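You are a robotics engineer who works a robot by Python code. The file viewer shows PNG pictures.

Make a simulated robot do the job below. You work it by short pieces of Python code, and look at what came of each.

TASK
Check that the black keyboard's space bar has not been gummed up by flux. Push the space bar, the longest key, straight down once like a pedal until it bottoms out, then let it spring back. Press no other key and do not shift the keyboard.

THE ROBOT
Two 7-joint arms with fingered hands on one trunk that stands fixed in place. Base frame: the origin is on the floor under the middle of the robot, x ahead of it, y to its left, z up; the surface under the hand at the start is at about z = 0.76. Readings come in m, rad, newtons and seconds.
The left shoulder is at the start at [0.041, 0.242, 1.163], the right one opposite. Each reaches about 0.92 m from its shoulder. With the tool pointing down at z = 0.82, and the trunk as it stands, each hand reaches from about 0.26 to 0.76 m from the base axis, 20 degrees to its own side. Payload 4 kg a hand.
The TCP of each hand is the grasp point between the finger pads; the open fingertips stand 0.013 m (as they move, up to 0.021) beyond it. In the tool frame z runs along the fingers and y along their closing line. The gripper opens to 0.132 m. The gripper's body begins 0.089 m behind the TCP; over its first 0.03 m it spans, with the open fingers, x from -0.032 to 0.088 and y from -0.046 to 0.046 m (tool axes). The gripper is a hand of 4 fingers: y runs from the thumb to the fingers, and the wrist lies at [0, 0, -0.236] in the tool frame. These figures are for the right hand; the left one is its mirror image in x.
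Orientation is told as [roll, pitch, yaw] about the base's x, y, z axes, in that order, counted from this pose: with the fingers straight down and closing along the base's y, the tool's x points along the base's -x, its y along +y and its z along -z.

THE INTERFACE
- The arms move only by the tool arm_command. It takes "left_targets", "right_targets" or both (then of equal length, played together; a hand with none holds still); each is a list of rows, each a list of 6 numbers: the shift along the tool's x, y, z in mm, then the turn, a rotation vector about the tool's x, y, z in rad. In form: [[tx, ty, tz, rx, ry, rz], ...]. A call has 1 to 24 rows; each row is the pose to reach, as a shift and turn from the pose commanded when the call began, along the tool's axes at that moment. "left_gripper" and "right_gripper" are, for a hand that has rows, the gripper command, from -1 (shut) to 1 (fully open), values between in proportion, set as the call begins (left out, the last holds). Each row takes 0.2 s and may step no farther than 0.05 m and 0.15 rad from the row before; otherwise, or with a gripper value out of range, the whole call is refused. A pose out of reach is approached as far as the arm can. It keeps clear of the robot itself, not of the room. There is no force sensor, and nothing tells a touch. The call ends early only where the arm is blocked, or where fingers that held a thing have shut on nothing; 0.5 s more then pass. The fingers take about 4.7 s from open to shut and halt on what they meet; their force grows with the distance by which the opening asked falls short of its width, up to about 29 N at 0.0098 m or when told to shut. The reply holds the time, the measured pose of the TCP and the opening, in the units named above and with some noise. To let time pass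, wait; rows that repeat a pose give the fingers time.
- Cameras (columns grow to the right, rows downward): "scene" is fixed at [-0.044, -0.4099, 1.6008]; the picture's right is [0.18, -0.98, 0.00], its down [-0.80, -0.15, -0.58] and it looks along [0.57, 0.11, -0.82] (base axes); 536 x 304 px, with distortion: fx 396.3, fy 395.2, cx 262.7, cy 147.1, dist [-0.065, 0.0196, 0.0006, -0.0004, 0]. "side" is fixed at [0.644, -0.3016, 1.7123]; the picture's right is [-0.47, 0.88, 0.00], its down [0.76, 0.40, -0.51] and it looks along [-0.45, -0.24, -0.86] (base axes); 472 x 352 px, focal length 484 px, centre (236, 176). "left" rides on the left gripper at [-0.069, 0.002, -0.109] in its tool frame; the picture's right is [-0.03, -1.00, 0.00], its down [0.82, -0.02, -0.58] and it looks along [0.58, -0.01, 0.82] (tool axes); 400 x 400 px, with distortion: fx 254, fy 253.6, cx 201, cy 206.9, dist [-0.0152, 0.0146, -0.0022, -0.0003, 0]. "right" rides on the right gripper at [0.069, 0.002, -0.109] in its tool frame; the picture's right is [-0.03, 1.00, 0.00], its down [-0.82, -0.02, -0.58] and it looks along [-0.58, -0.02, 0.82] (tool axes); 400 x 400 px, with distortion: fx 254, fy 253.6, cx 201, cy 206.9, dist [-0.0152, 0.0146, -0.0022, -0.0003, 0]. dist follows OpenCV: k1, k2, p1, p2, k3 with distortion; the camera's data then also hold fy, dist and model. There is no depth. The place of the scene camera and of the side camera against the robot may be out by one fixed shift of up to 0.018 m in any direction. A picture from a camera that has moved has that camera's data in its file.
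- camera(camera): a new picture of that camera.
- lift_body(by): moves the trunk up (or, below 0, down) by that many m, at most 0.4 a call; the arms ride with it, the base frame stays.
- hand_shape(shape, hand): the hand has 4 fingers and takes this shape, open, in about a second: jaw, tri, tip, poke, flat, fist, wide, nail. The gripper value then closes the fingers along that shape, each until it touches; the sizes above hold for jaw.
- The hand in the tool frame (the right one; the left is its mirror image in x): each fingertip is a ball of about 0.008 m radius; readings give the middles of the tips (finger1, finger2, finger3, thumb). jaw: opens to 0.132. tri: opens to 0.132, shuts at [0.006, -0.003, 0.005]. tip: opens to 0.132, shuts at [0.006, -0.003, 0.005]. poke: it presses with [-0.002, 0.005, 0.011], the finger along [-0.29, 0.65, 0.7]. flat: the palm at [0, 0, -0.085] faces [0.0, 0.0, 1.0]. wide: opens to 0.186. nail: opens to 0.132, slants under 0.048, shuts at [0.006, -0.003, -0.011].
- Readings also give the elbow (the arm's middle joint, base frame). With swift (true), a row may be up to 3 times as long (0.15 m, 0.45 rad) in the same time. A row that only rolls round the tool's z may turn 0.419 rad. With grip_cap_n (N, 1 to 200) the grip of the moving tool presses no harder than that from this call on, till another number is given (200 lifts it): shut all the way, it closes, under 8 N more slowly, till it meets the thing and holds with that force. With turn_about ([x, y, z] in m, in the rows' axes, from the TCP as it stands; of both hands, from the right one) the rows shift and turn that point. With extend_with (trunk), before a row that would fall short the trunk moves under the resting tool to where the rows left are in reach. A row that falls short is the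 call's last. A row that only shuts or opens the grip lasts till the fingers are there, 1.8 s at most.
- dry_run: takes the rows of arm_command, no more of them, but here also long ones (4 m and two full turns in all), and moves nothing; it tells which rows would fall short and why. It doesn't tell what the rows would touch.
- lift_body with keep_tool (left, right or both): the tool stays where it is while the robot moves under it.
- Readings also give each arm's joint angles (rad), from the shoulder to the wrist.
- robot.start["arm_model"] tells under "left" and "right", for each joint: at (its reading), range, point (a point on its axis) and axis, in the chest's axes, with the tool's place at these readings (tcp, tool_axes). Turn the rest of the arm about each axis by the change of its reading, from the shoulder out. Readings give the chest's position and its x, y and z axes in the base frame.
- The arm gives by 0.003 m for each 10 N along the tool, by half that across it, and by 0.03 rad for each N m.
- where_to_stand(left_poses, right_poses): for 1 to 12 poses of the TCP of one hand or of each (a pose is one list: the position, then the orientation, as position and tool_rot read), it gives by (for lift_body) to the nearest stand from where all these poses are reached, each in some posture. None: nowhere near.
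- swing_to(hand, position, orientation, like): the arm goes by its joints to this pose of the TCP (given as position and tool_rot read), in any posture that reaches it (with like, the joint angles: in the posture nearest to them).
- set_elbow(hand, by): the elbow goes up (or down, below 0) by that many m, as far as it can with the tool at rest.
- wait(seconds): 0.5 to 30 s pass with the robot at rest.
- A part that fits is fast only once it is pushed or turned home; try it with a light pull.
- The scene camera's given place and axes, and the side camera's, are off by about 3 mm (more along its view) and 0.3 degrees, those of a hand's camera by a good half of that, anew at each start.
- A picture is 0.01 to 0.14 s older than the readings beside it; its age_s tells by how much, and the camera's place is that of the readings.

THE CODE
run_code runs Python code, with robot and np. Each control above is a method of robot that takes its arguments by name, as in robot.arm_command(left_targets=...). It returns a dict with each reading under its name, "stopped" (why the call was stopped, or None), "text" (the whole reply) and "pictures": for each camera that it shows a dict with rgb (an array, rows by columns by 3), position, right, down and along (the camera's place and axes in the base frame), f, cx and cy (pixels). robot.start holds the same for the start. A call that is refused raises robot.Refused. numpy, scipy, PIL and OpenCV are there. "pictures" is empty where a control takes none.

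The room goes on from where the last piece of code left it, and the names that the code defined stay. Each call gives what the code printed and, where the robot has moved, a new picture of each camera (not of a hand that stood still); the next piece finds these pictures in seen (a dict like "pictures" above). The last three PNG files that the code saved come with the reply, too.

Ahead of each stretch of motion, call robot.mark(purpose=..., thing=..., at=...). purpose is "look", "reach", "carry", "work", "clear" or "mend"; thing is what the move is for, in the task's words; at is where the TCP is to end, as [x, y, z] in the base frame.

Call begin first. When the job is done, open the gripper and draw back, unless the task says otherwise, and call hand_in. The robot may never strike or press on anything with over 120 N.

Request:
begin()

```text
The code runs in /workdir/runs/start0.
t: 0.0
left_position: [0.5276, -0.0036, 1.0734]
left_tool_rot: [-0.001, 0.003, 0.0]
left_width: 0.1317
left_shape: jaw
left_fingertips: [[-0.018, 0.074, 0.005], [0.0183, 0.0733, 0.0055], [0.018, -0.0739, 0.0055], [-0.0187, -0.0739, 0.0049]]
left_joint angles: [1.751, 0.178, -1.276, 1.381, -1.532, 1.895, -0.347]
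left_elbow: [0.3927, 0.2734, 1.204]
right_position: [0.3732, -0.5629, 1.036]
right_tool_rot: [0.0, 0.003, 0.003]
right_width: 0.132
right_shape: jaw
right_fingertips: [[0.0178, 0.0738, 0.0044], [-0.0184, 0.0739, 0.0049], [-0.0174, -0.074, 0.0046], [0.0178, -0.0748, 0.0056]]
right_joint angles: [0.052, 1.524, 0.396, 1.784, -1.541, 1.939, 1.777]
right_elbow: [0.0687, -0.5961, 1.1578]
trunk travel left (down, up): [-0.39, 0.366]
chest position: [0.0215, 0.0002, 1.1624]
chest axes: [[0.9966, 0.0002, -0.0821], [-0.0002, 1.0, 0.0001], [0.0821, 0.0, 0.9966]]
at 0 s; pictures: scene, right, left, side
```

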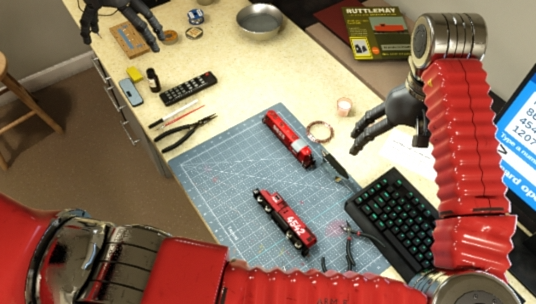

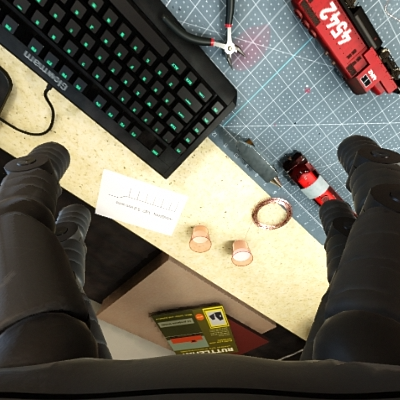

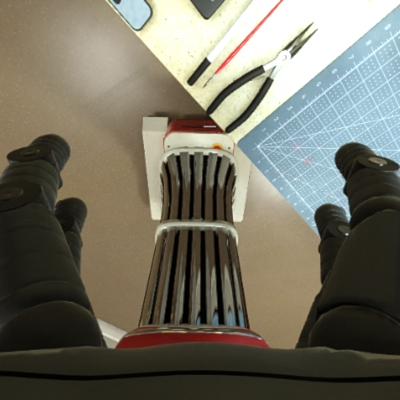

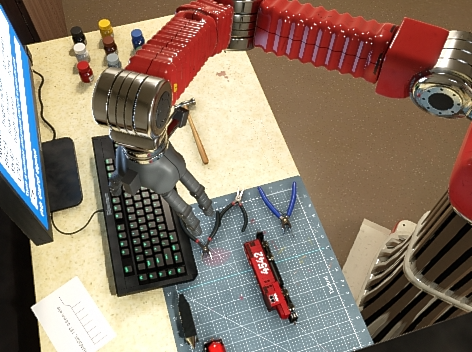

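```python
from PIL import Image
import cv2
P=robot.start['pictures']
for k,p in P.items():
    print(k,{a:(b if a!='rgb' else b.shape) for a,b in p.items()})
def up(p,name,box=None,s=3):
    im=Image.fromarray(p['rgb'])
    if box: im=im.crop(box)
    im.resize((im.width*s,im.height*s),Image.LANCZOS).save(name)
up(P['right'],'r.png',(0,0,280,220),4)
up(P['side'],'s.png',(70,120,250,310),6)
up(P['scene'],'c.png',(320,150,470,304),6)
print({k:v for k,v in robot.start.items() if k not in('pictures',)})
```

```text
scene {'position': array([-0.044 , -0.4099,  1.6008]), 'right': array([ 0.1828, -0.9831,  0.    ]), 'down': array([-0.804 , -0.1495, -0.5755]), 'along': array([ 0.5658,  0.1052, -0.8178]), 'f': 396.3, 'cx': 262.7, 'cy': 147.1, 'fy': 395.2, 'dist': array([-0.065 ,  0.0196,  0.0006, -0.0004,  0.    ]), 'model': 'radial', 'age_s': 0.092, 'rgb': (304, 536, 3)}
right {'position': array([ 0.3053, -0.5622,  1.1454]), 'right': array([0.0236, 0.9997, 0.0012]), 'down': array([ 0.8173, -0.0199,  0.5758]), 'along': array([ 0.5758, -0.0126, -0.8176]), 'f': 254.0, 'cx': 201.0, 'cy': 206.9, 'fy': 253.6, 'dist': array([-0.0152,  0.0146, -0.0022, -0.0003,  0.    ]), 'model': 'radial', 'age_s': 0.046, 'rgb': (400, 400, 3)}
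left {'position': array([ 0.5945, -0.003 ,  1.1817]), 'right': array([ 0.0238, -0.9998, -0.    ]), 'down': array([-0.8151, -0.0195,  0.579 ]), 'along': array([-0.5788, -0.0137, -0.8153]), 'f': 254.0, 'cx': 201.0, 'cy': 206.9, 'fy': 253.6, 'dist': array([-0.0152,  0.0146, -0.0022, -0.0003,  0.    ]), 'model': 'radial', 'age_s': 0.049, 'rgb': (400, 400, 3)}
side {'position': array([ 0.644 , -0.3016,  1.7123]), 'right': array([-0.4673,  0.8841,  0.    ]), 'down': array([ 0.7607,  0.4021, -0.5097]), 'along': array([-0.4506, -0.2382, -0.8604]), 'f': 483.6, 'cx': 236.0, 'cy': 176.0, 'age_s': 0.05, 'rgb': (352, 472, 3)}
{'stopped': None, 'text': 't: 0.0\nleft_position: [0.5276, -0.0036, 1.0734]\nleft_tool_rot: [-0.001, 0.003, 0.0]\nleft_width: 0.1317\nleft_shape: jaw\nleft_fingertips: [[-0.018, 0.074, 0.005], [0.0183, 0.0733, 0.0055], [0.018, -0.0739, 0.0055], [-0.0187, -0.0739, 0.0049]]\nleft_joint angles: [1.751, 0.178, -1.276, 1.381, -1.532, 1.895, -0.347]\nleft_elbow: [0.3927, 0.2734, 1.204]\nright_position: [0.3732, -0.5629, 1.036]\nright_tool_rot: [0.0, 0.003, 0.003]\nright_width: 0.132\nright_shape: jaw\nright_fingertips: [[0.0178, 0.0738, 0.0044], [-0.0184, 0.0739, 0.0049], [-0.0174, -0.074, 0.0046], [0.0178, -0.0748, 0.0056]]\nright_joint angles: [0.052, 1.524, 0.396, 1.784, -1.541, 1.939, 1.777]\nright_elbow: [0.0687, -0.5961, 1.1578]\ntrunk travel left (down, up): [-0.39, 0.366]\nchest position: [0.0215, 0.0002, 1.1624]\nchest axes: [[0.9966, 0.0002, -0.0821], [-0.0002, 1.0, 0.0001], [0.0821, 0.0, 0.9966]]', 't': 0.0, 'left_position': [0.5276, -0.0036, 1.0734], 'left_tool_rot': [-0.001, 0.003, 0.0], 'left_width': 0.1317, 'left_shape': 'jaw', 'left_fingertips': [[-0.018, 0.074, 0.005], [0.0183, 0.0733, 0.0055], [0.018, -0.0739, 0.0055], [-0.0187, -0.0739, 0.0049]], 'left_joint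 angles': [1.751, 0.178, -1.276, 1.381, -1.532, 1.895, -0.347], 'left_elbow': [0.3927, 0.2734, 1.204], 'right_position': [0.3732, -0.5629, 1.036], 'right_tool_rot': [0.0, 0.003, 0.003], 'right_width': 0.132, 'right_shape': 'jaw', 'right_fingertips': [[0.0178, 0.0738, 0.0044], [-0.0184, 0.0739, 0.0049], [-0.0174, -0.074, 0.0046], [0.0178, -0.0748, 0.0056]], 'right_joint angles': [0.052, 1.524, 0.396, 1.784, -1.541, 1.939, 1.777], 'right_elbow': [0.0687, -0.5961, 1.1578], 'trunk travel left (down, up)': [-0.39, 0.366], 'chest position': [0.0215, 0.0002, 1.1624], 'chest axes': [[0.9966, 0.0002, -0.0821], [-0.0002, 1.0, 0.0001], [0.0821, 0.0, 0.9966]], 'arm_model': {'left': {'at': [1.75004, 0.1782, -1.27618, 1.38108, -1.5317, 1.89525, -0.34697], 'range': [[-1.15192, 2.96706], [-0.40143, 2.56563], [-2.56563, 2.56563], [0.03491, 2.51327], [-2.86234, 2.86234], [-2.00713, 2.00713], [-3.00197, 3.00197]], 'point': [[0.0189, 0.1705, 0.0014], [0.0189, 0.2425, 0.0014], [0.1217, 0.2613, 0.0201], [0.3649, 0.2761, 0.0735], [0.4244, 0.1938, 0.1129], [0.4899, -0.004, 0.1892], [0.4944, -0.004, 0.1344]], 'axis': [[0.0, -1.0, 0.0001], [-0.1791, 0.0001, 0.9838], [-0.9683, -0.1772, -0.1763], [0.222, -0.2858, -0.9322], [-0.2954, 0.8914, -0.3436], [0.9372, 0.3402, 0.0769], [-0.0816, -0.0005, 0.9967]], 'slides': [False, False, False, False, False, False, False], 'tcp': [0.5092, -0.0039, -0.0464], 'tool_axes': [[-0.9967, -0.0002, -0.0816], [-0.0003, 1.0, 0.0004], [0.0816, 0.0005, -0.9967]]}, 'right': {'at': [0.05166, 1.5228, 0.39532, 1.78338, -1.5406, 1.93871, 1.77762], 'range': [[-1.15192, 2.96706], [-0.40143, 2.56563], [-2.56563, 2.56563], [0.03491, 2.51327], [-2.86234, 2.86234], [-2.00713, 2.00713], [-3.00197, 3.00197]], 'point': [[0.0189, -0.1703, 0.0015], [0.0189, -0.2423, 0.0015], [0.0192, -0.3483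, -0.0036], [0.0476, -0.5961, -0.0021], [0.1455, -0.6062, 0.0445], [0.341, -0.5634, 0.1406], [0.3455, -0.5634, 0.0857]], 'axis': [[0.0, -1.0, 0.0001], [-0.9986, 0.0, -0.0524], [0.0025, -0.9989, -0.0478], [-0.4329, -0.0442, 0.9003], [0.8806, 0.1928, 0.4329], [-0.2057, 0.9785, -0.0173], [0.0816, -0.0005, -0.9967]], 'slides': [False, False, False, False, False, False, False], 'tcp': [0.3603, -0.5635, -0.095], 'tool_axes': [[-0.9967, -0.0012, -0.0816], [-0.0011, 1.0, -0.0006], [0.0816, -0.0005, -0.9967]]}}}
at 0 s; pictures: r.png, s.png, c.png
```

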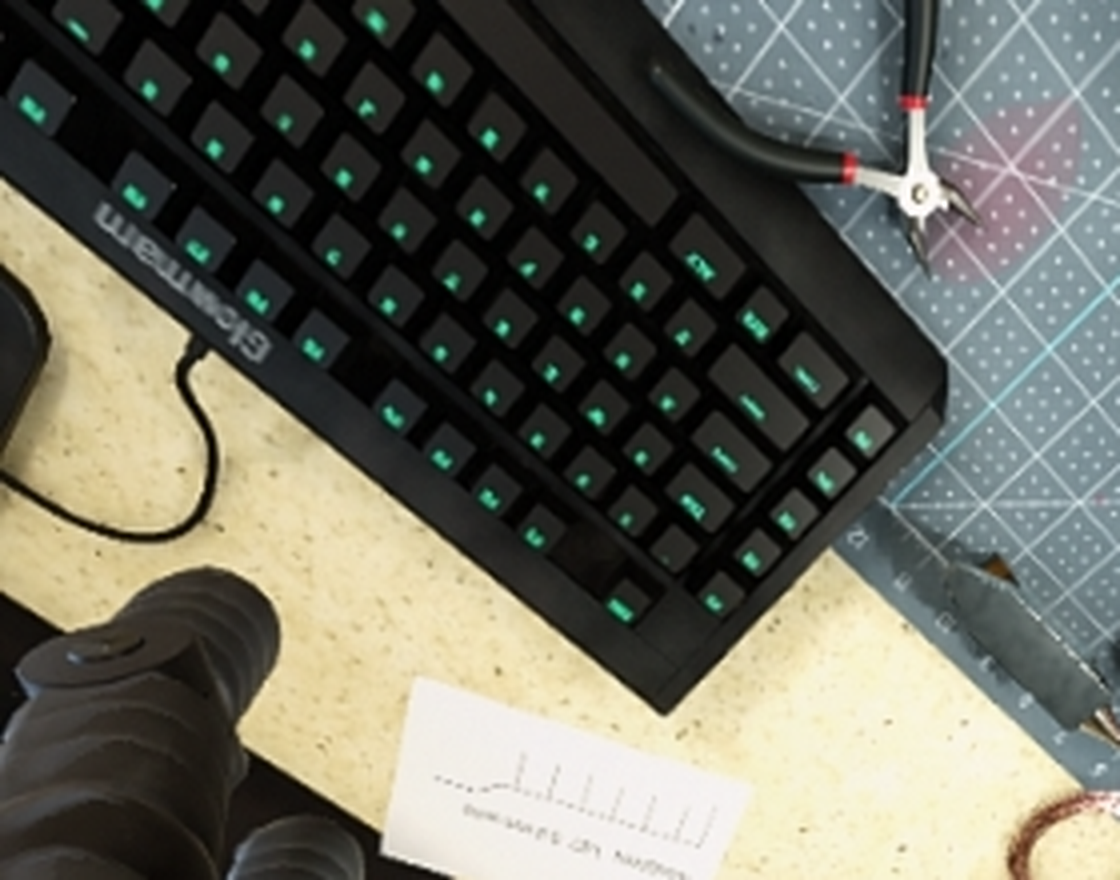

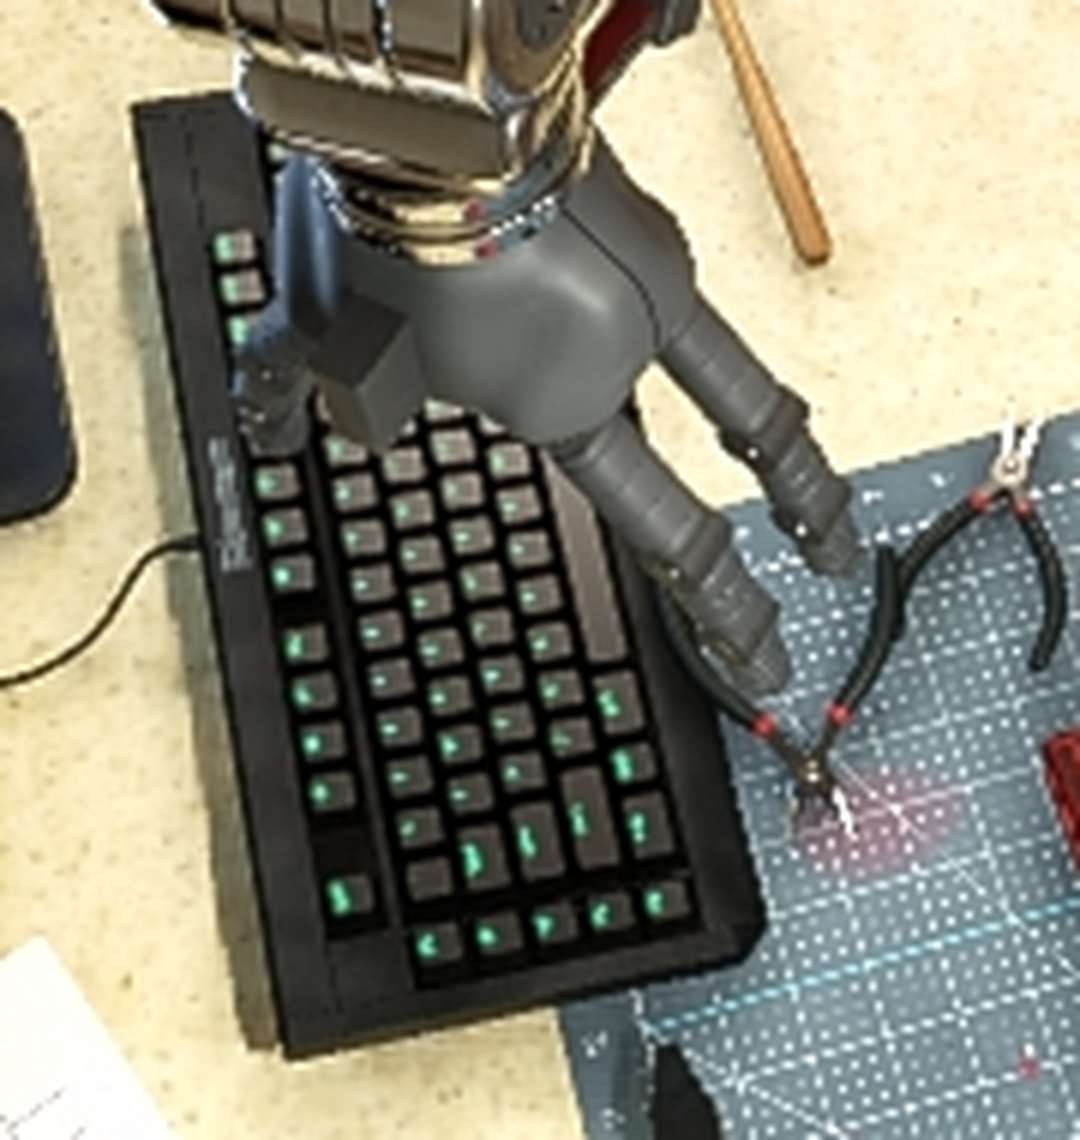

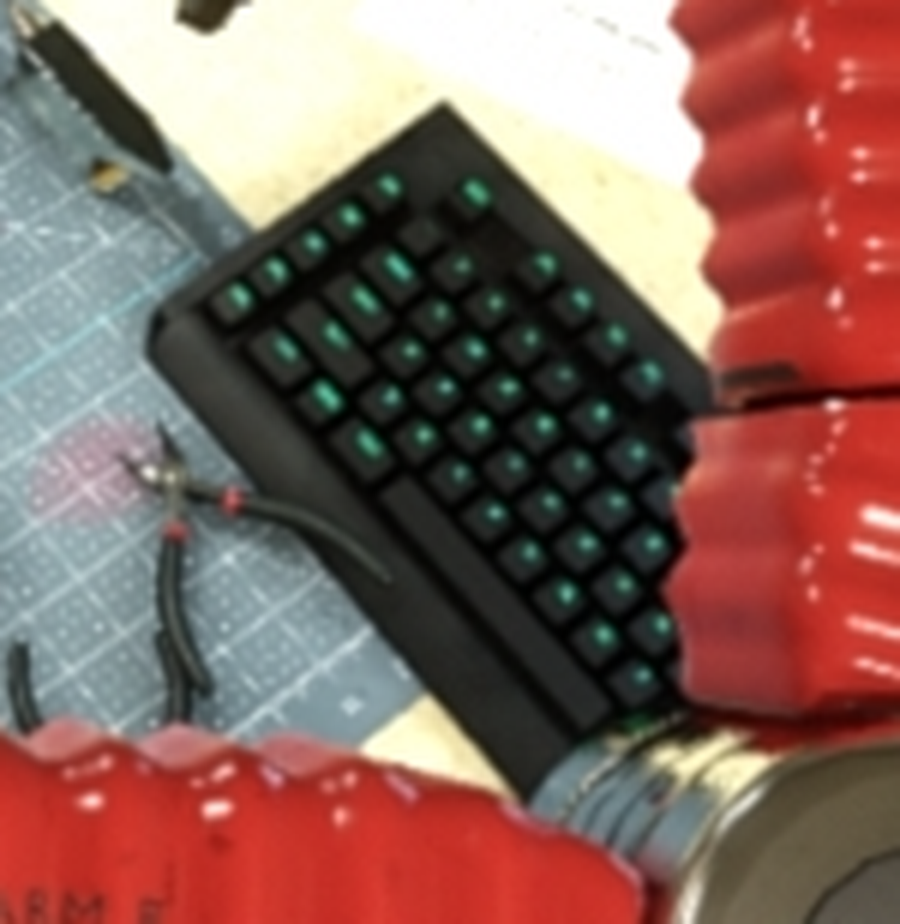

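```python
def K(p): return np.array([[p['f'],0,p['cx']],[0,p.get('fy',p['f']),p['cy']],[0,0,1.]])
def Rm(p): return np.array([p['right'],p['down'],p['along']])
def ray(p,uv):
    d=np.array(p.get('dist',np.zeros(5)),float)
    n=cv2.undistortPoints(np.array([[uv]],float),K(p),d)[0,0]
    v=Rm(p).T@np.array([n[0],n[1],1]); return np.array(p['position'],float),v/np.linalg.norm(v)
def proj(p,X):
    X=np.atleast_2d(X).astype(float); c=(X-p['position'])@Rm(p).T
    return cv2.projectPoints(c,np.zeros(3),np.zeros(3),K(p),np.array(p.get('dist',np.zeros(5)),float))[0][:,0]
def tri(rs):
    A=np.zeros((3,3));b=np.zeros(3)
    for o,v in rs:
        M=np.eye(3)-np.outer(v,v);A+=M;b+=M@o
    X=np.linalg.solve(A,b)
    return X,[np.linalg.norm(np.cross(X-o,v)) for o,v in rs]
def onz(p,uv,z):
    o,v=ray(p,uv);return o+v*(z-o[2])/v[2]
names='esc m1 m2 m3 m4 m5 alt win ctrl shift caps tab f1 f2 f3 f4'.split()
raw={'right':((0,0),4,[(622,607),(713,603),(750,558),(787,518),(824,480),(862,438),(700,265),(757,325),(806,380),(752,405),(724,458),(692,505),(535,537),(487,498),(441,457),(392,415)]),
'side':((70,120),6,[(340,897),(428,944),(486,936),(543,926),(600,914),(655,904),(608,703),(624,765),(638,827),(579,820),(527,842),(472,858),(319,792),(312,744),(302,693),(294,645)]),
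'scene':((320,150),6,[(476,192),(389,186),(351,216),(314,243),(276,269),(239,297),(370,443),(325,397),(286,349),(336,335),(365,298),(399,265),(545,263),(581,299),(616,336),(652,372)])}
def gcent(p,uv,r=3):
    im=p['rgb'].astype(float);g=np.clip(im[...,1]-im[...,0]-15,0,None)
    u,v=uv
    for _ in range(3):
        yy,xx=np.mgrid[:g.shape[0],:g.shape[1]]
        w=g*(((xx-u)**2+(yy-v)**2)<=r*r)
        u=(w*xx).sum()/w.sum();v=(w*yy).sum()/w.sum()
    return np.array([u,v])
px={}
for c,(o,s,l) in raw.items():
    px[c]=[gcent(P[c],((u+.5)/s-.5+o[0],(v+.5)/s-.5+o[1]),4.5 if c=='right' else 3.5) for u,v in l]
np.set_printoptions(precision=4,suppress=True)
for i,n in enumerate(names):
    out=[]
    for cs in (('right','side','scene'),('side','scene'),('right','side'),('right','scene')):
        X,e=tri([ray(P[c],px[c][i]) for c in cs]);out.append(f"{X} {max(e)*1000:.1f}")
    print(n,*out)
```

```text
esc [ 0.4552 -0.6352  0.8131] 10.9 [ 0.4595 -0.6362  0.8192] 2.2 [ 0.4537 -0.6395  0.7977] 7.0 [ 0.4112 -0.613   0.893 ] 0.3
m1 [ 0.4546 -0.6026  0.8101] 11.0 [ 0.4591 -0.6041  0.8153] 2.2 [ 0.4531 -0.6056  0.796 ] 7.4 [ 0.4174 -0.5884  0.8775] 2.2
m2 [ 0.4413 -0.5889  0.8057] 11.1 [ 0.4462 -0.5907  0.8096] 2.2 [ 0.4397 -0.5915  0.7915] 7.7 [ 0.4108 -0.5782  0.8634] 2.3
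m3 [ 0.4285 -0.5758  0.8037] 11.0 [ 0.4336 -0.5777  0.8068] 1.9 [ 0.4266 -0.578   0.7891] 7.5 [ 0.4028 -0.5677  0.8546] 2.5
m4 [ 0.4162 -0.5624  0.801 ] 10.8 [ 0.4215 -0.5645  0.8028] 1.9 [ 0.4142 -0.5642  0.7868] 7.6 [ 0.3946 -0.5564  0.8454] 2.5
m5 [ 0.4033 -0.5496  0.7998] 10.9 [ 0.4089 -0.5518  0.8007] 1.9 [ 0.4011 -0.5511  0.7855] 7.8 [ 0.3846 -0.5451  0.8396] 2.7
alt [ 0.3509 -0.5986  0.8021] 10.3 [ 0.3562 -0.6015  0.8007] 2.2 [ 0.3475 -0.6023  0.784 ] 7.9 [ 0.338  -0.5908  0.8362] 0.1
win [ 0.3674 -0.5832  0.8011] 10.4 [ 0.3729 -0.5858  0.8004] 2.0 [ 0.3645 -0.586   0.7844] 7.8 [ 0.3526 -0.5762  0.8378] 0.7
ctrl [ 0.3837 -0.5676  0.801 ] 10.6 [ 0.3892 -0.5698  0.8013] 2.0 [ 0.381  -0.57    0.7849] 7.6 [ 0.3669 -0.5617  0.8397] 1.9
shift [ 0.3918 -0.5851  0.8023] 10.9 [ 0.3973 -0.5874  0.8034] 2.1 [ 0.3892 -0.5882  0.7852] 7.7 [ 0.3724 -0.577   0.8464] 1.3
caps [ 0.4072 -0.5955  0.8039] 10.9 [ 0.4124 -0.5975  0.8062] 2.2 [ 0.4049 -0.5989  0.7873] 7.5 [ 0.3843 -0.5854  0.8532] 1.3
tab [ 0.4216 -0.6072  0.8064] 11.0 [ 0.4266 -0.6089  0.8099] 2.1 [ 0.4196 -0.6108  0.7899] 7.3 [ 0.3939 -0.5944  0.8633] 1.0
f1 [ 0.4285 -0.6609  0.8139] 11.0 [ 0.433  -0.6622  0.8192] 2.4 [ 0.4266 -0.6668  0.7959] 7.0 [ 0.396  -0.6386  0.8787] 2.0
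f2 [ 0.4152 -0.6734  0.8139] 11.1 [ 0.4199 -0.6747  0.819 ] 2.1 [ 0.413  -0.6804  0.7938] 6.7 [ 0.3877 -0.6518  0.8716] 2.9
f3 [ 0.4022 -0.686   0.8141] 11.1 [ 0.407  -0.6875  0.8188] 2.3 [ 0.3996 -0.6945  0.7918] 6.7 [ 0.3792 -0.6652  0.8647] 3.4
f4 [ 0.3887 -0.6979  0.8151] 11.1 [ 0.3936 -0.6995  0.8194] 2.5 [ 0.3855 -0.708   0.7905] 6.5 [ 0.3695 -0.6782  0.8593] 3.8
at 0 s; pictures: none, as the robot has not moved
```

```python
from scipy.optimize import least_squares
from scipy.spatial.transform import Rotation as Rot
XF=np.array([tri([ray(P[c],px[c][i]) for c in ('side','scene')])[0] for i in range(len(names))])
r=least_squares(lambda s:(proj(P['right'],XF+s)-np.array(px['right'])).ravel(),np.zeros(3))
print(r.x,np.linalg.norm(r.x),r.fun.std())
sh=r.x
print(XF+sh)
def upg(p,name,box,s,gam=0.55):
    a=(255*(p['rgb']/255.)**gam).astype(np.uint8)
    im=Image.fromarray(a).crop(box); im.resize((im.width*s,im.height*s),Image.BICUBIC).save(name)
upg(P['scene'],'c.png',(360,210,440,290),12)
upg(P['right'],'r.png',(100,0,220,100),9)
upg(P['side'],'s.png',(140,180,210,260),12)
```

```text
[-0.0139  0.0066 -0.0083] 0.01746858944040938 0.15395345812007674
[[ 0.4456 -0.6296  0.8109]
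 [ 0.4452 -0.5975  0.807 ]
 [ 0.4323 -0.5842  0.8013]
 [ 0.4197 -0.5711  0.7985]
 [ 0.4076 -0.5579  0.7945]
 [ 0.395  -0.5452  0.7924]
 [ 0.3423 -0.595   0.7924]
 [ 0.359  -0.5792  0.7921]
 [ 0.3754 -0.5632  0.793 ]
 [ 0.3835 -0.5808  0.7951]
 [ 0.3986 -0.5909  0.7979]
 [ 0.4128 -0.6023  0.8016]
 [ 0.4191 -0.6556  0.8109]
 [ 0.406  -0.6682  0.8107]
 [ 0.3931 -0.6809  0.8105]
 [ 0.3797 -0.6929  0.8111]]
at 0 s; pictures: c.png, r.png, s.png
```

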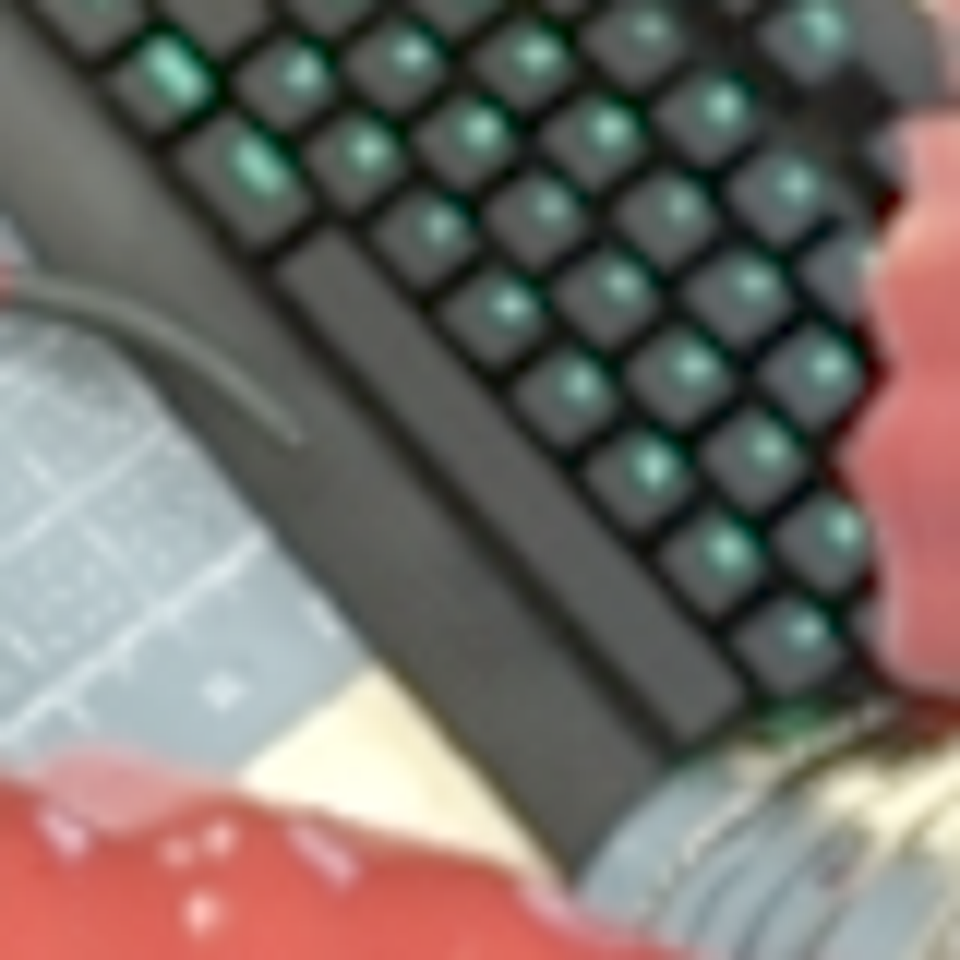

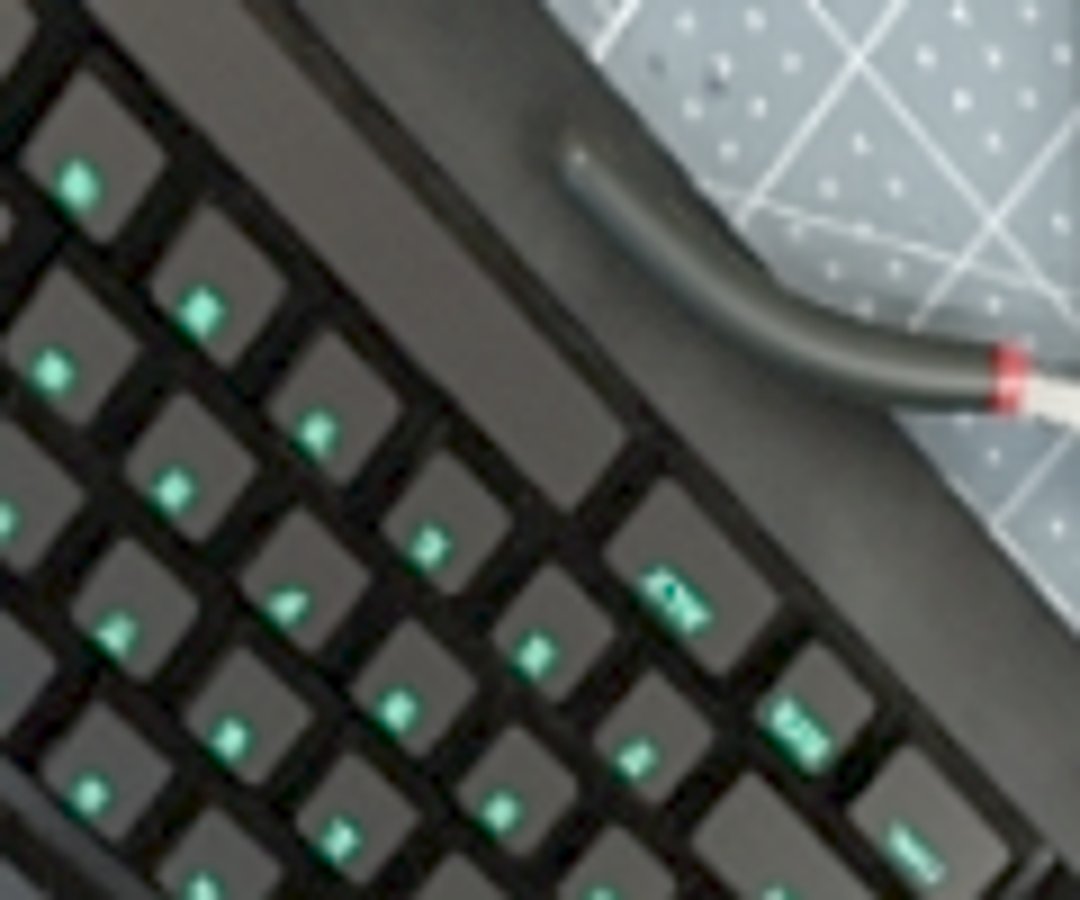

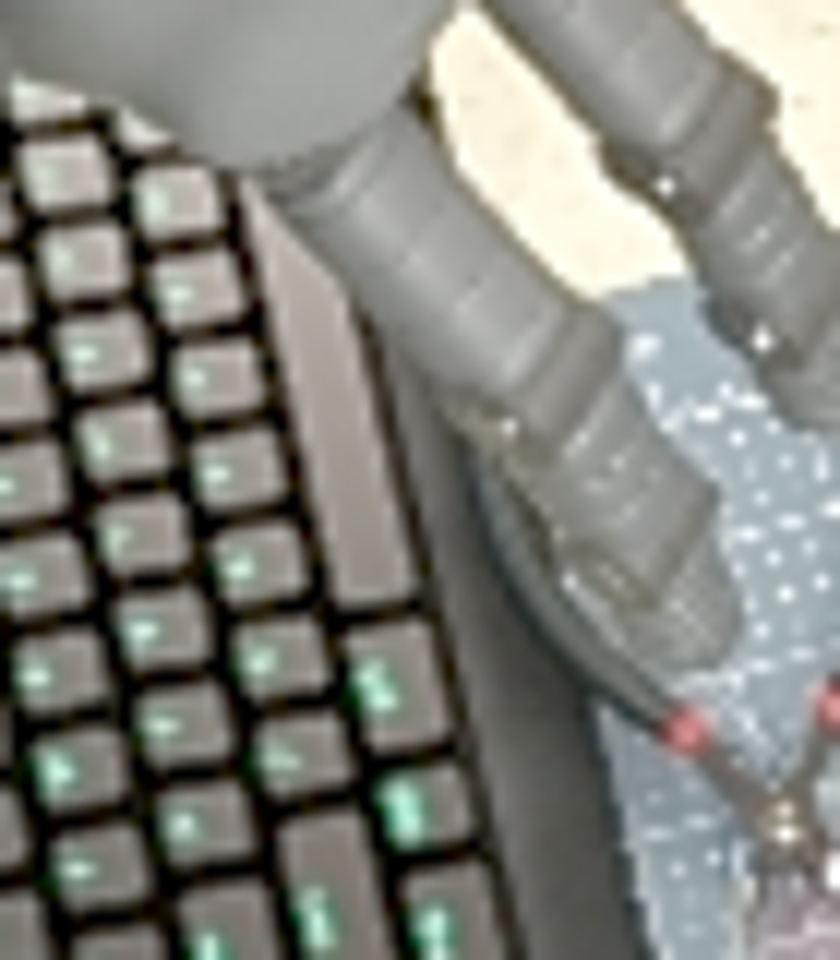

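```python
def cp(o,s,u,v): return ((u+.5)/s-.5+o[0],(v+.5)/s-.5+o[1])
def fix(p): q=dict(p);q['position']=p['position']+sh;return q
S=fix(P['scene']);D=fix(P['side']);H=P['right']
for n,a,b,c in [('back-left',(332,222),(568,512),(338,605)),('front-left',(275,275),(628,437),(415,595))]:
    print(n,tri([ray(S,cp((360,210),12,*a)),ray(H,cp((100,0),9,*b)),ray(D,cp((140,180),12,*c))]))
C=np.array([onz(S,cp((360,210),12,*a),0.792) for a in [(332,222),(275,275),(688,748),(748,692)]])
print(C,C.mean(0)); d=(C[2]+C[3]-C[0]-C[1])/2;print(d,np.linalg.norm(d),np.degrees(np.arctan2(d[1],d[0])))
print('handle tip',tri([ray(S,cp((360,210),12,295,437)),ray(H,cp((100,0),9,575,155))]))
print('red',tri([ray(S,cp((320,150),6,232,500)),ray(H,cp((100,0),9,1012,380)),ray(D,cp((140,180),12,686,730))]))
```

```text
back-left (array([ 0.3324, -0.6081,  0.7941]), [np.float64(0.002401704178257809), np.float64(0.000602706513465647), np.float64(0.002439315400591325)])
front-left (array([ 0.3234, -0.5996,  0.7885]), [np.float64(0.002608508922341646), np.float64(0.000604902172962258), np.float64(0.0021774584710790605)])
[[ 0.3332 -0.6062  0.792 ]
 [ 0.321  -0.5961  0.792 ]
 [ 0.2459 -0.6679  0.792 ]
 [ 0.2576 -0.6785  0.792 ]] [ 0.2894 -0.6372  0.792 ]
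[-0.0754 -0.0721  0.    ] 0.10428862676245887 -136.28753804875933
handle tip (array([ 0.2941, -0.6033,  0.7835]), [np.float64(0.0010683384067256187), np.float64(0.0010683384067252774)])
red (array([ 0.3188, -0.549 ,  0.7761]), [np.float64(0.002026150463515423), np.float64(0.0005377134716136466), np.float64(0.0023298930974177327)])
at 0 s; pictures: none, as the robot has not moved
```

```python
robot.mark(purpose="reach",thing="space bar of the black keyboard",at=[0.290,-0.638,0.86])
r1=robot.hand_shape(shape='poke',hand='right')
print(r1['text'])
```

```text
t: 1.6
left_position: [0.5275, -0.0038, 1.0729]
left_tool_rot: [-0.001, 0.003, 0.0]
left_width: 0.1317
left_shape: jaw
left_fingertips: [[-0.018, 0.074, 0.005], [0.0183, 0.0733, 0.0055], [0.018, -0.0739, 0.0055], [-0.0187, -0.0739, 0.0049]]
left_joint angles: [1.749, 0.178, -1.276, 1.381, -1.532, 1.895, -0.347]
left_elbow: [0.3927, 0.2734, 1.204]
right_position: [0.373, -0.5631, 1.0357]
right_tool_rot: [0.0, 0.003, 0.003]
right_width: 0.0
right_shape: poke
right_fingertips: [[0.0177, 0.0121, -0.0293], [-0.0178, 0.0094, -0.031], [-0.0173, -0.0085, -0.0304], [0.0008, -0.0003, 0.0042]]
right_joint angles: [0.051, 1.522, 0.396, 1.784, -1.541, 1.939, 1.777]
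right_elbow: [0.0694, -0.5924, 1.1565]
trunk travel left (down, up): [-0.39, 0.366]
chest position: [0.0215, 0.0002, 1.1624]
chest axes: [[0.9966, 0.0002, -0.0821], [-0.0002, 1.0, 0.0001], [0.0821, -0.0001, 0.9966]]
at 2 s; pictures: scene, right, side
```

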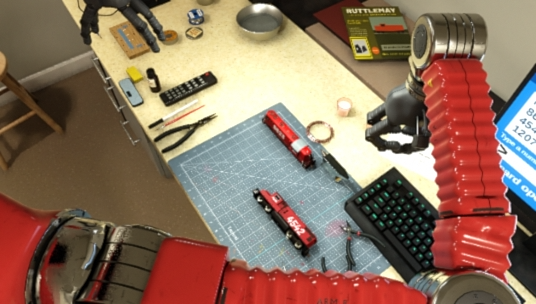

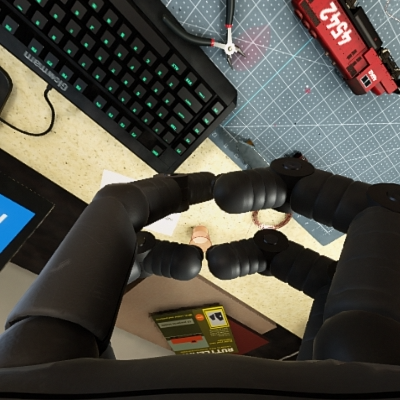

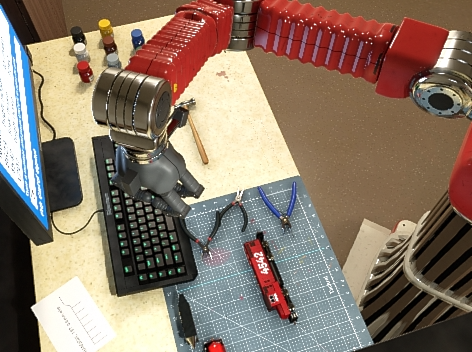

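```python
R0=np.diag([-1.,1,-1])
def Rt(rot): return Rot.from_euler('xyz',rot).as_matrix()@R0
H1=seen['right']
tip=np.array(r1['right_position'])+Rt(r1['right_tool_rot'])@np.array(r1['right_fingertips'][3])
def ov(p,name,box,s,pts=(),circ=(),gam=0.55):
    a=(255*(p['rgb']/255.)**gam).astype(np.uint8)
    im=Image.fromarray(a).crop(box); im=np.array(im.resize((im.width*s,im.height*s),Image.BICUBIC))
    f=lambda uv:(int(round((uv[0]-box[0]+.5)*s)),int(round((uv[1]-box[1]+.5)*s)))
    for X in pts: cv2.drawMarker(im,f(proj(p,X)[0]),(255,0,0),cv2.MARKER_CROSS,10,1)
    for X,r in circ:
        z=(X-p['position'])@p['along']; cv2.circle(im,f(proj(p,X)[0]),int(r/z*p['f']*s),(255,255,0),1)
    Image.fromarray(im).save(name)
ov(H1,'r.png',(100,130,300,290),5,circ=[(tip,.008)])
S1=fix(seen['scene']);ov(S1,'c.png',(350,80,450,170),9,circ=[(tip,.008)])
u=d/np.linalg.norm(d); back=np.array([-u[1],u[0],0]);print(u,back)
fd=np.array([-0.29,0.65,0.7]);fd/=np.linalg.norm(fd)
def rows_to(p0,Ra,p1,Rb,n,ease=True):
    rv=Rot.from_matrix(Ra.T@Rb).as_rotvec();dp=Ra.T@(np.array(p1)-p0)*1000
    out=[]
    for i in range(1,n+1):
        t=i/n
        if ease:t=(1-np.cos(np.pi*t))/2
        out.append([float(x) for x in np.r_[dp*t,rv*t]])
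    return out
p0=np.array(r1['right_position']);Ra=Rt([0,0,0])
for rot in ([0,0,0],[0,0,-0.4],[-0.25,0.1,-0.4],[-0.25,0.1,-0.7]):
    Rb=Rt(rot);f_=Rb@fd
    print(rot,f_,'lean along',-f_@u,'lean back',-f_@back)
    print(robot.dry_run(right_targets=rows_to(p0,Ra,[.29,-.638,.86],Rb,1)+rows_to(p0,Ra,[.29,-.638,.79],Rb,1))['text'])
```

```text
[-0.7228 -0.691   0.    ] [ 0.691  -0.7228  0.    ]
[0, 0, 0] [ 0.2905  0.6511 -0.7012] lean along 0.6599154680629338 lean back 0.26988866461304983
every row is in reach
right fingertips at the last pose, as now bent (base frame): [[0.272, -0.627, 0.822], [0.308, -0.63, 0.823], [0.308, -0.648, 0.823], [0.289, -0.639, 0.788]]
[0, 0, -0.4] [ 0.5211  0.4866 -0.7012] lean along 0.7129219933534341 lean back -0.008399265938297856
every row is in reach
right fingertips at the last pose, as now bent (base frame): [[0.278, -0.621, 0.822], [0.31, -0.637, 0.823], [0.303, -0.654, 0.823], [0.289, -0.638, 0.788]]
[-0.25, 0.1, -0.4] [ 0.3671  0.3414 -0.8653] lean along 0.50123569536221 lean back -0.006881812710666256
every row is in reach
right fingertips at the last pose, as now bent (base frame): [[0.284, -0.615, 0.82], [0.316, -0.632, 0.818], [0.309, -0.648, 0.823], [0.289, -0.639, 0.788]]
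[-0.25, 0.1, -0.7] [ 0.4516  0.2177 -0.8653] lean along 0.47681503471730474 lean back -0.15469972307330845
every row is in reach
right fingertips at the last pose, as now bent (base frame): [[0.291, -0.614, 0.82], [0.317, -0.639, 0.818], [0.306, -0.653, 0.823], [0.289, -0.639, 0.788]]
at 2 s; pictures: scene, side, r.png, c.png
```

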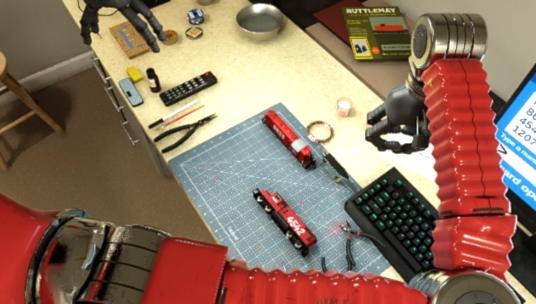

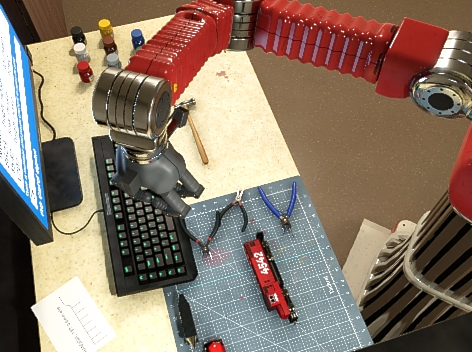

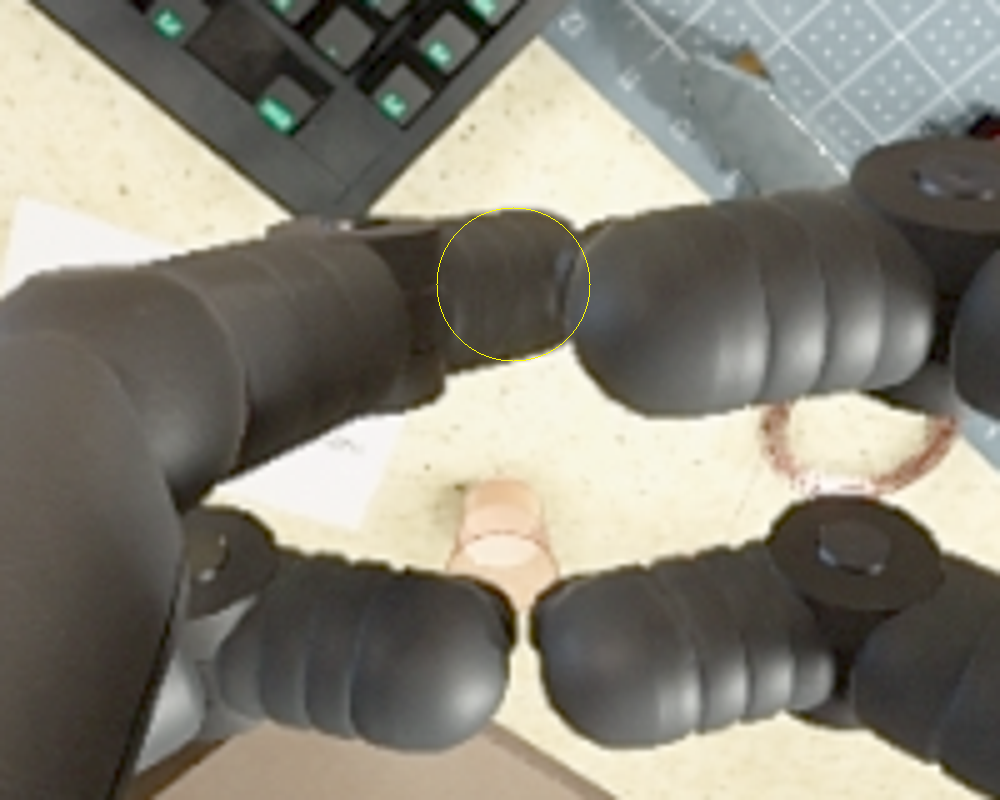

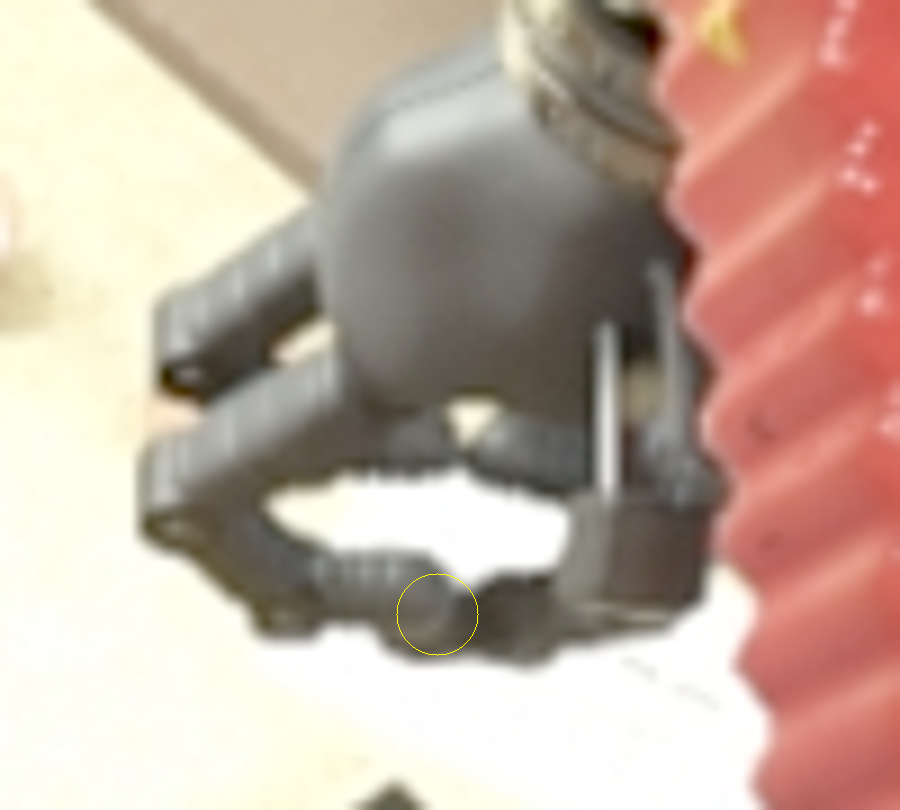

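```python
Rb=Rt([0,0,-0.4])
p_h=np.array([0.2905,-0.638,0.835])
robot.mark(purpose="reach",thing="space bar of the black keyboard",at=p_h.tolist())
r2=robot.arm_command(right_targets=rows_to(p0,Rt(r1['right_tool_rot']),p_h,Rb,10))
print(r2['text'])
```

```text
t: 4.6
left_position: [0.5273, -0.0038, 1.073]
left_tool_rot: [-0.001, 0.003, 0.0]
left_width: 0.1317
left_shape: jaw
left_fingertips: [[-0.018, 0.074, 0.005], [0.0183, 0.0733, 0.0055], [0.018, -0.0739, 0.0055], [-0.0187, -0.0739, 0.0049]]
left_joint angles: [1.751, 0.178, -1.276, 1.381, -1.531, 1.895, -0.347]
left_elbow: [0.3903, 0.2765, 1.2043]
right_position: [0.2899, -0.6381, 0.8384]
right_tool_rot: [0.0, 0.0, -0.398]
right_width: 0.0
right_shape: poke
right_fingertips: [[0.0178, 0.0112, -0.0338], [-0.0178, 0.0109, -0.0337], [-0.0186, -0.0115, -0.0328], [-0.0009, -0.0002, 0.0053]]
right_joint angles: [-0.567, 1.091, 0.794, 1.787, -1.925, 1.73, 1.836]
right_elbow: [-0.026, -0.5662, 1.034]
right joints allow a turn about the tool's z of: [1.222, -4.887]
trunk travel left (down, up): [-0.39, 0.366]
chest position: [0.0213, 0.0003, 1.1619]
chest axes: [[0.9966, 0.0002, -0.0822], [-0.0002, 1.0, 0.0], [0.0822, 0.0, 0.9966]]
at 5 s; pictures: scene, right, side
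```

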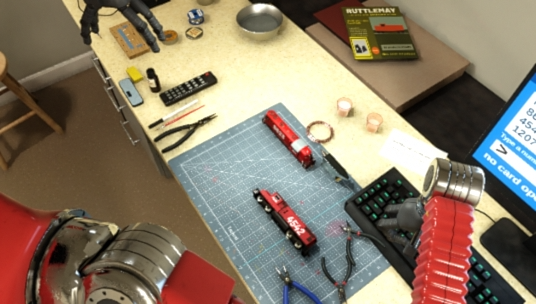

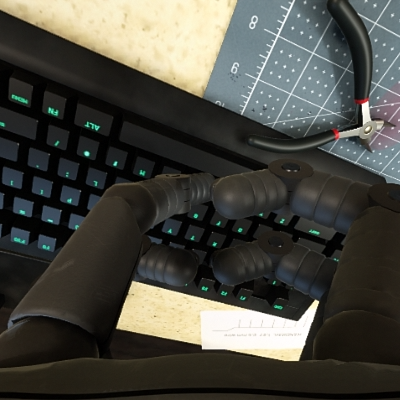

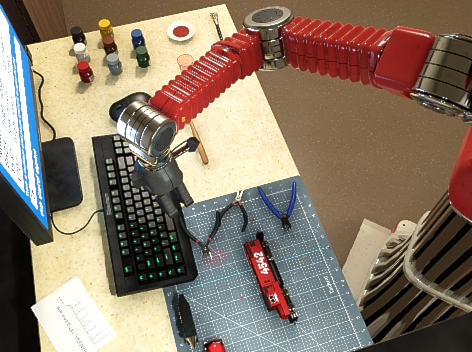

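```python
c2=robot.camera(camera='right');print(c2['text'])
H2=c2['pictures']['right'];print(H2['position'],seen['right']['position'])
ov(H2,'r.png',(0,60,400,330),4,pts=list(XF+sh)+list(C)+[C.mean(0)],gam=0.45)
ov(H2,'r2.png',(60,90,260,220),7,pts=list(C)+[C.mean(0)],gam=0.4)
ov(P['right'],'r0.png',(0,0,260,190),5,gam=0.5)
```

```text
taken
[ 0.228  -0.6084  0.9466] [ 0.228  -0.6084  0.9466]
at 5 s; pictures: r.png, r2.png, r0.png
```

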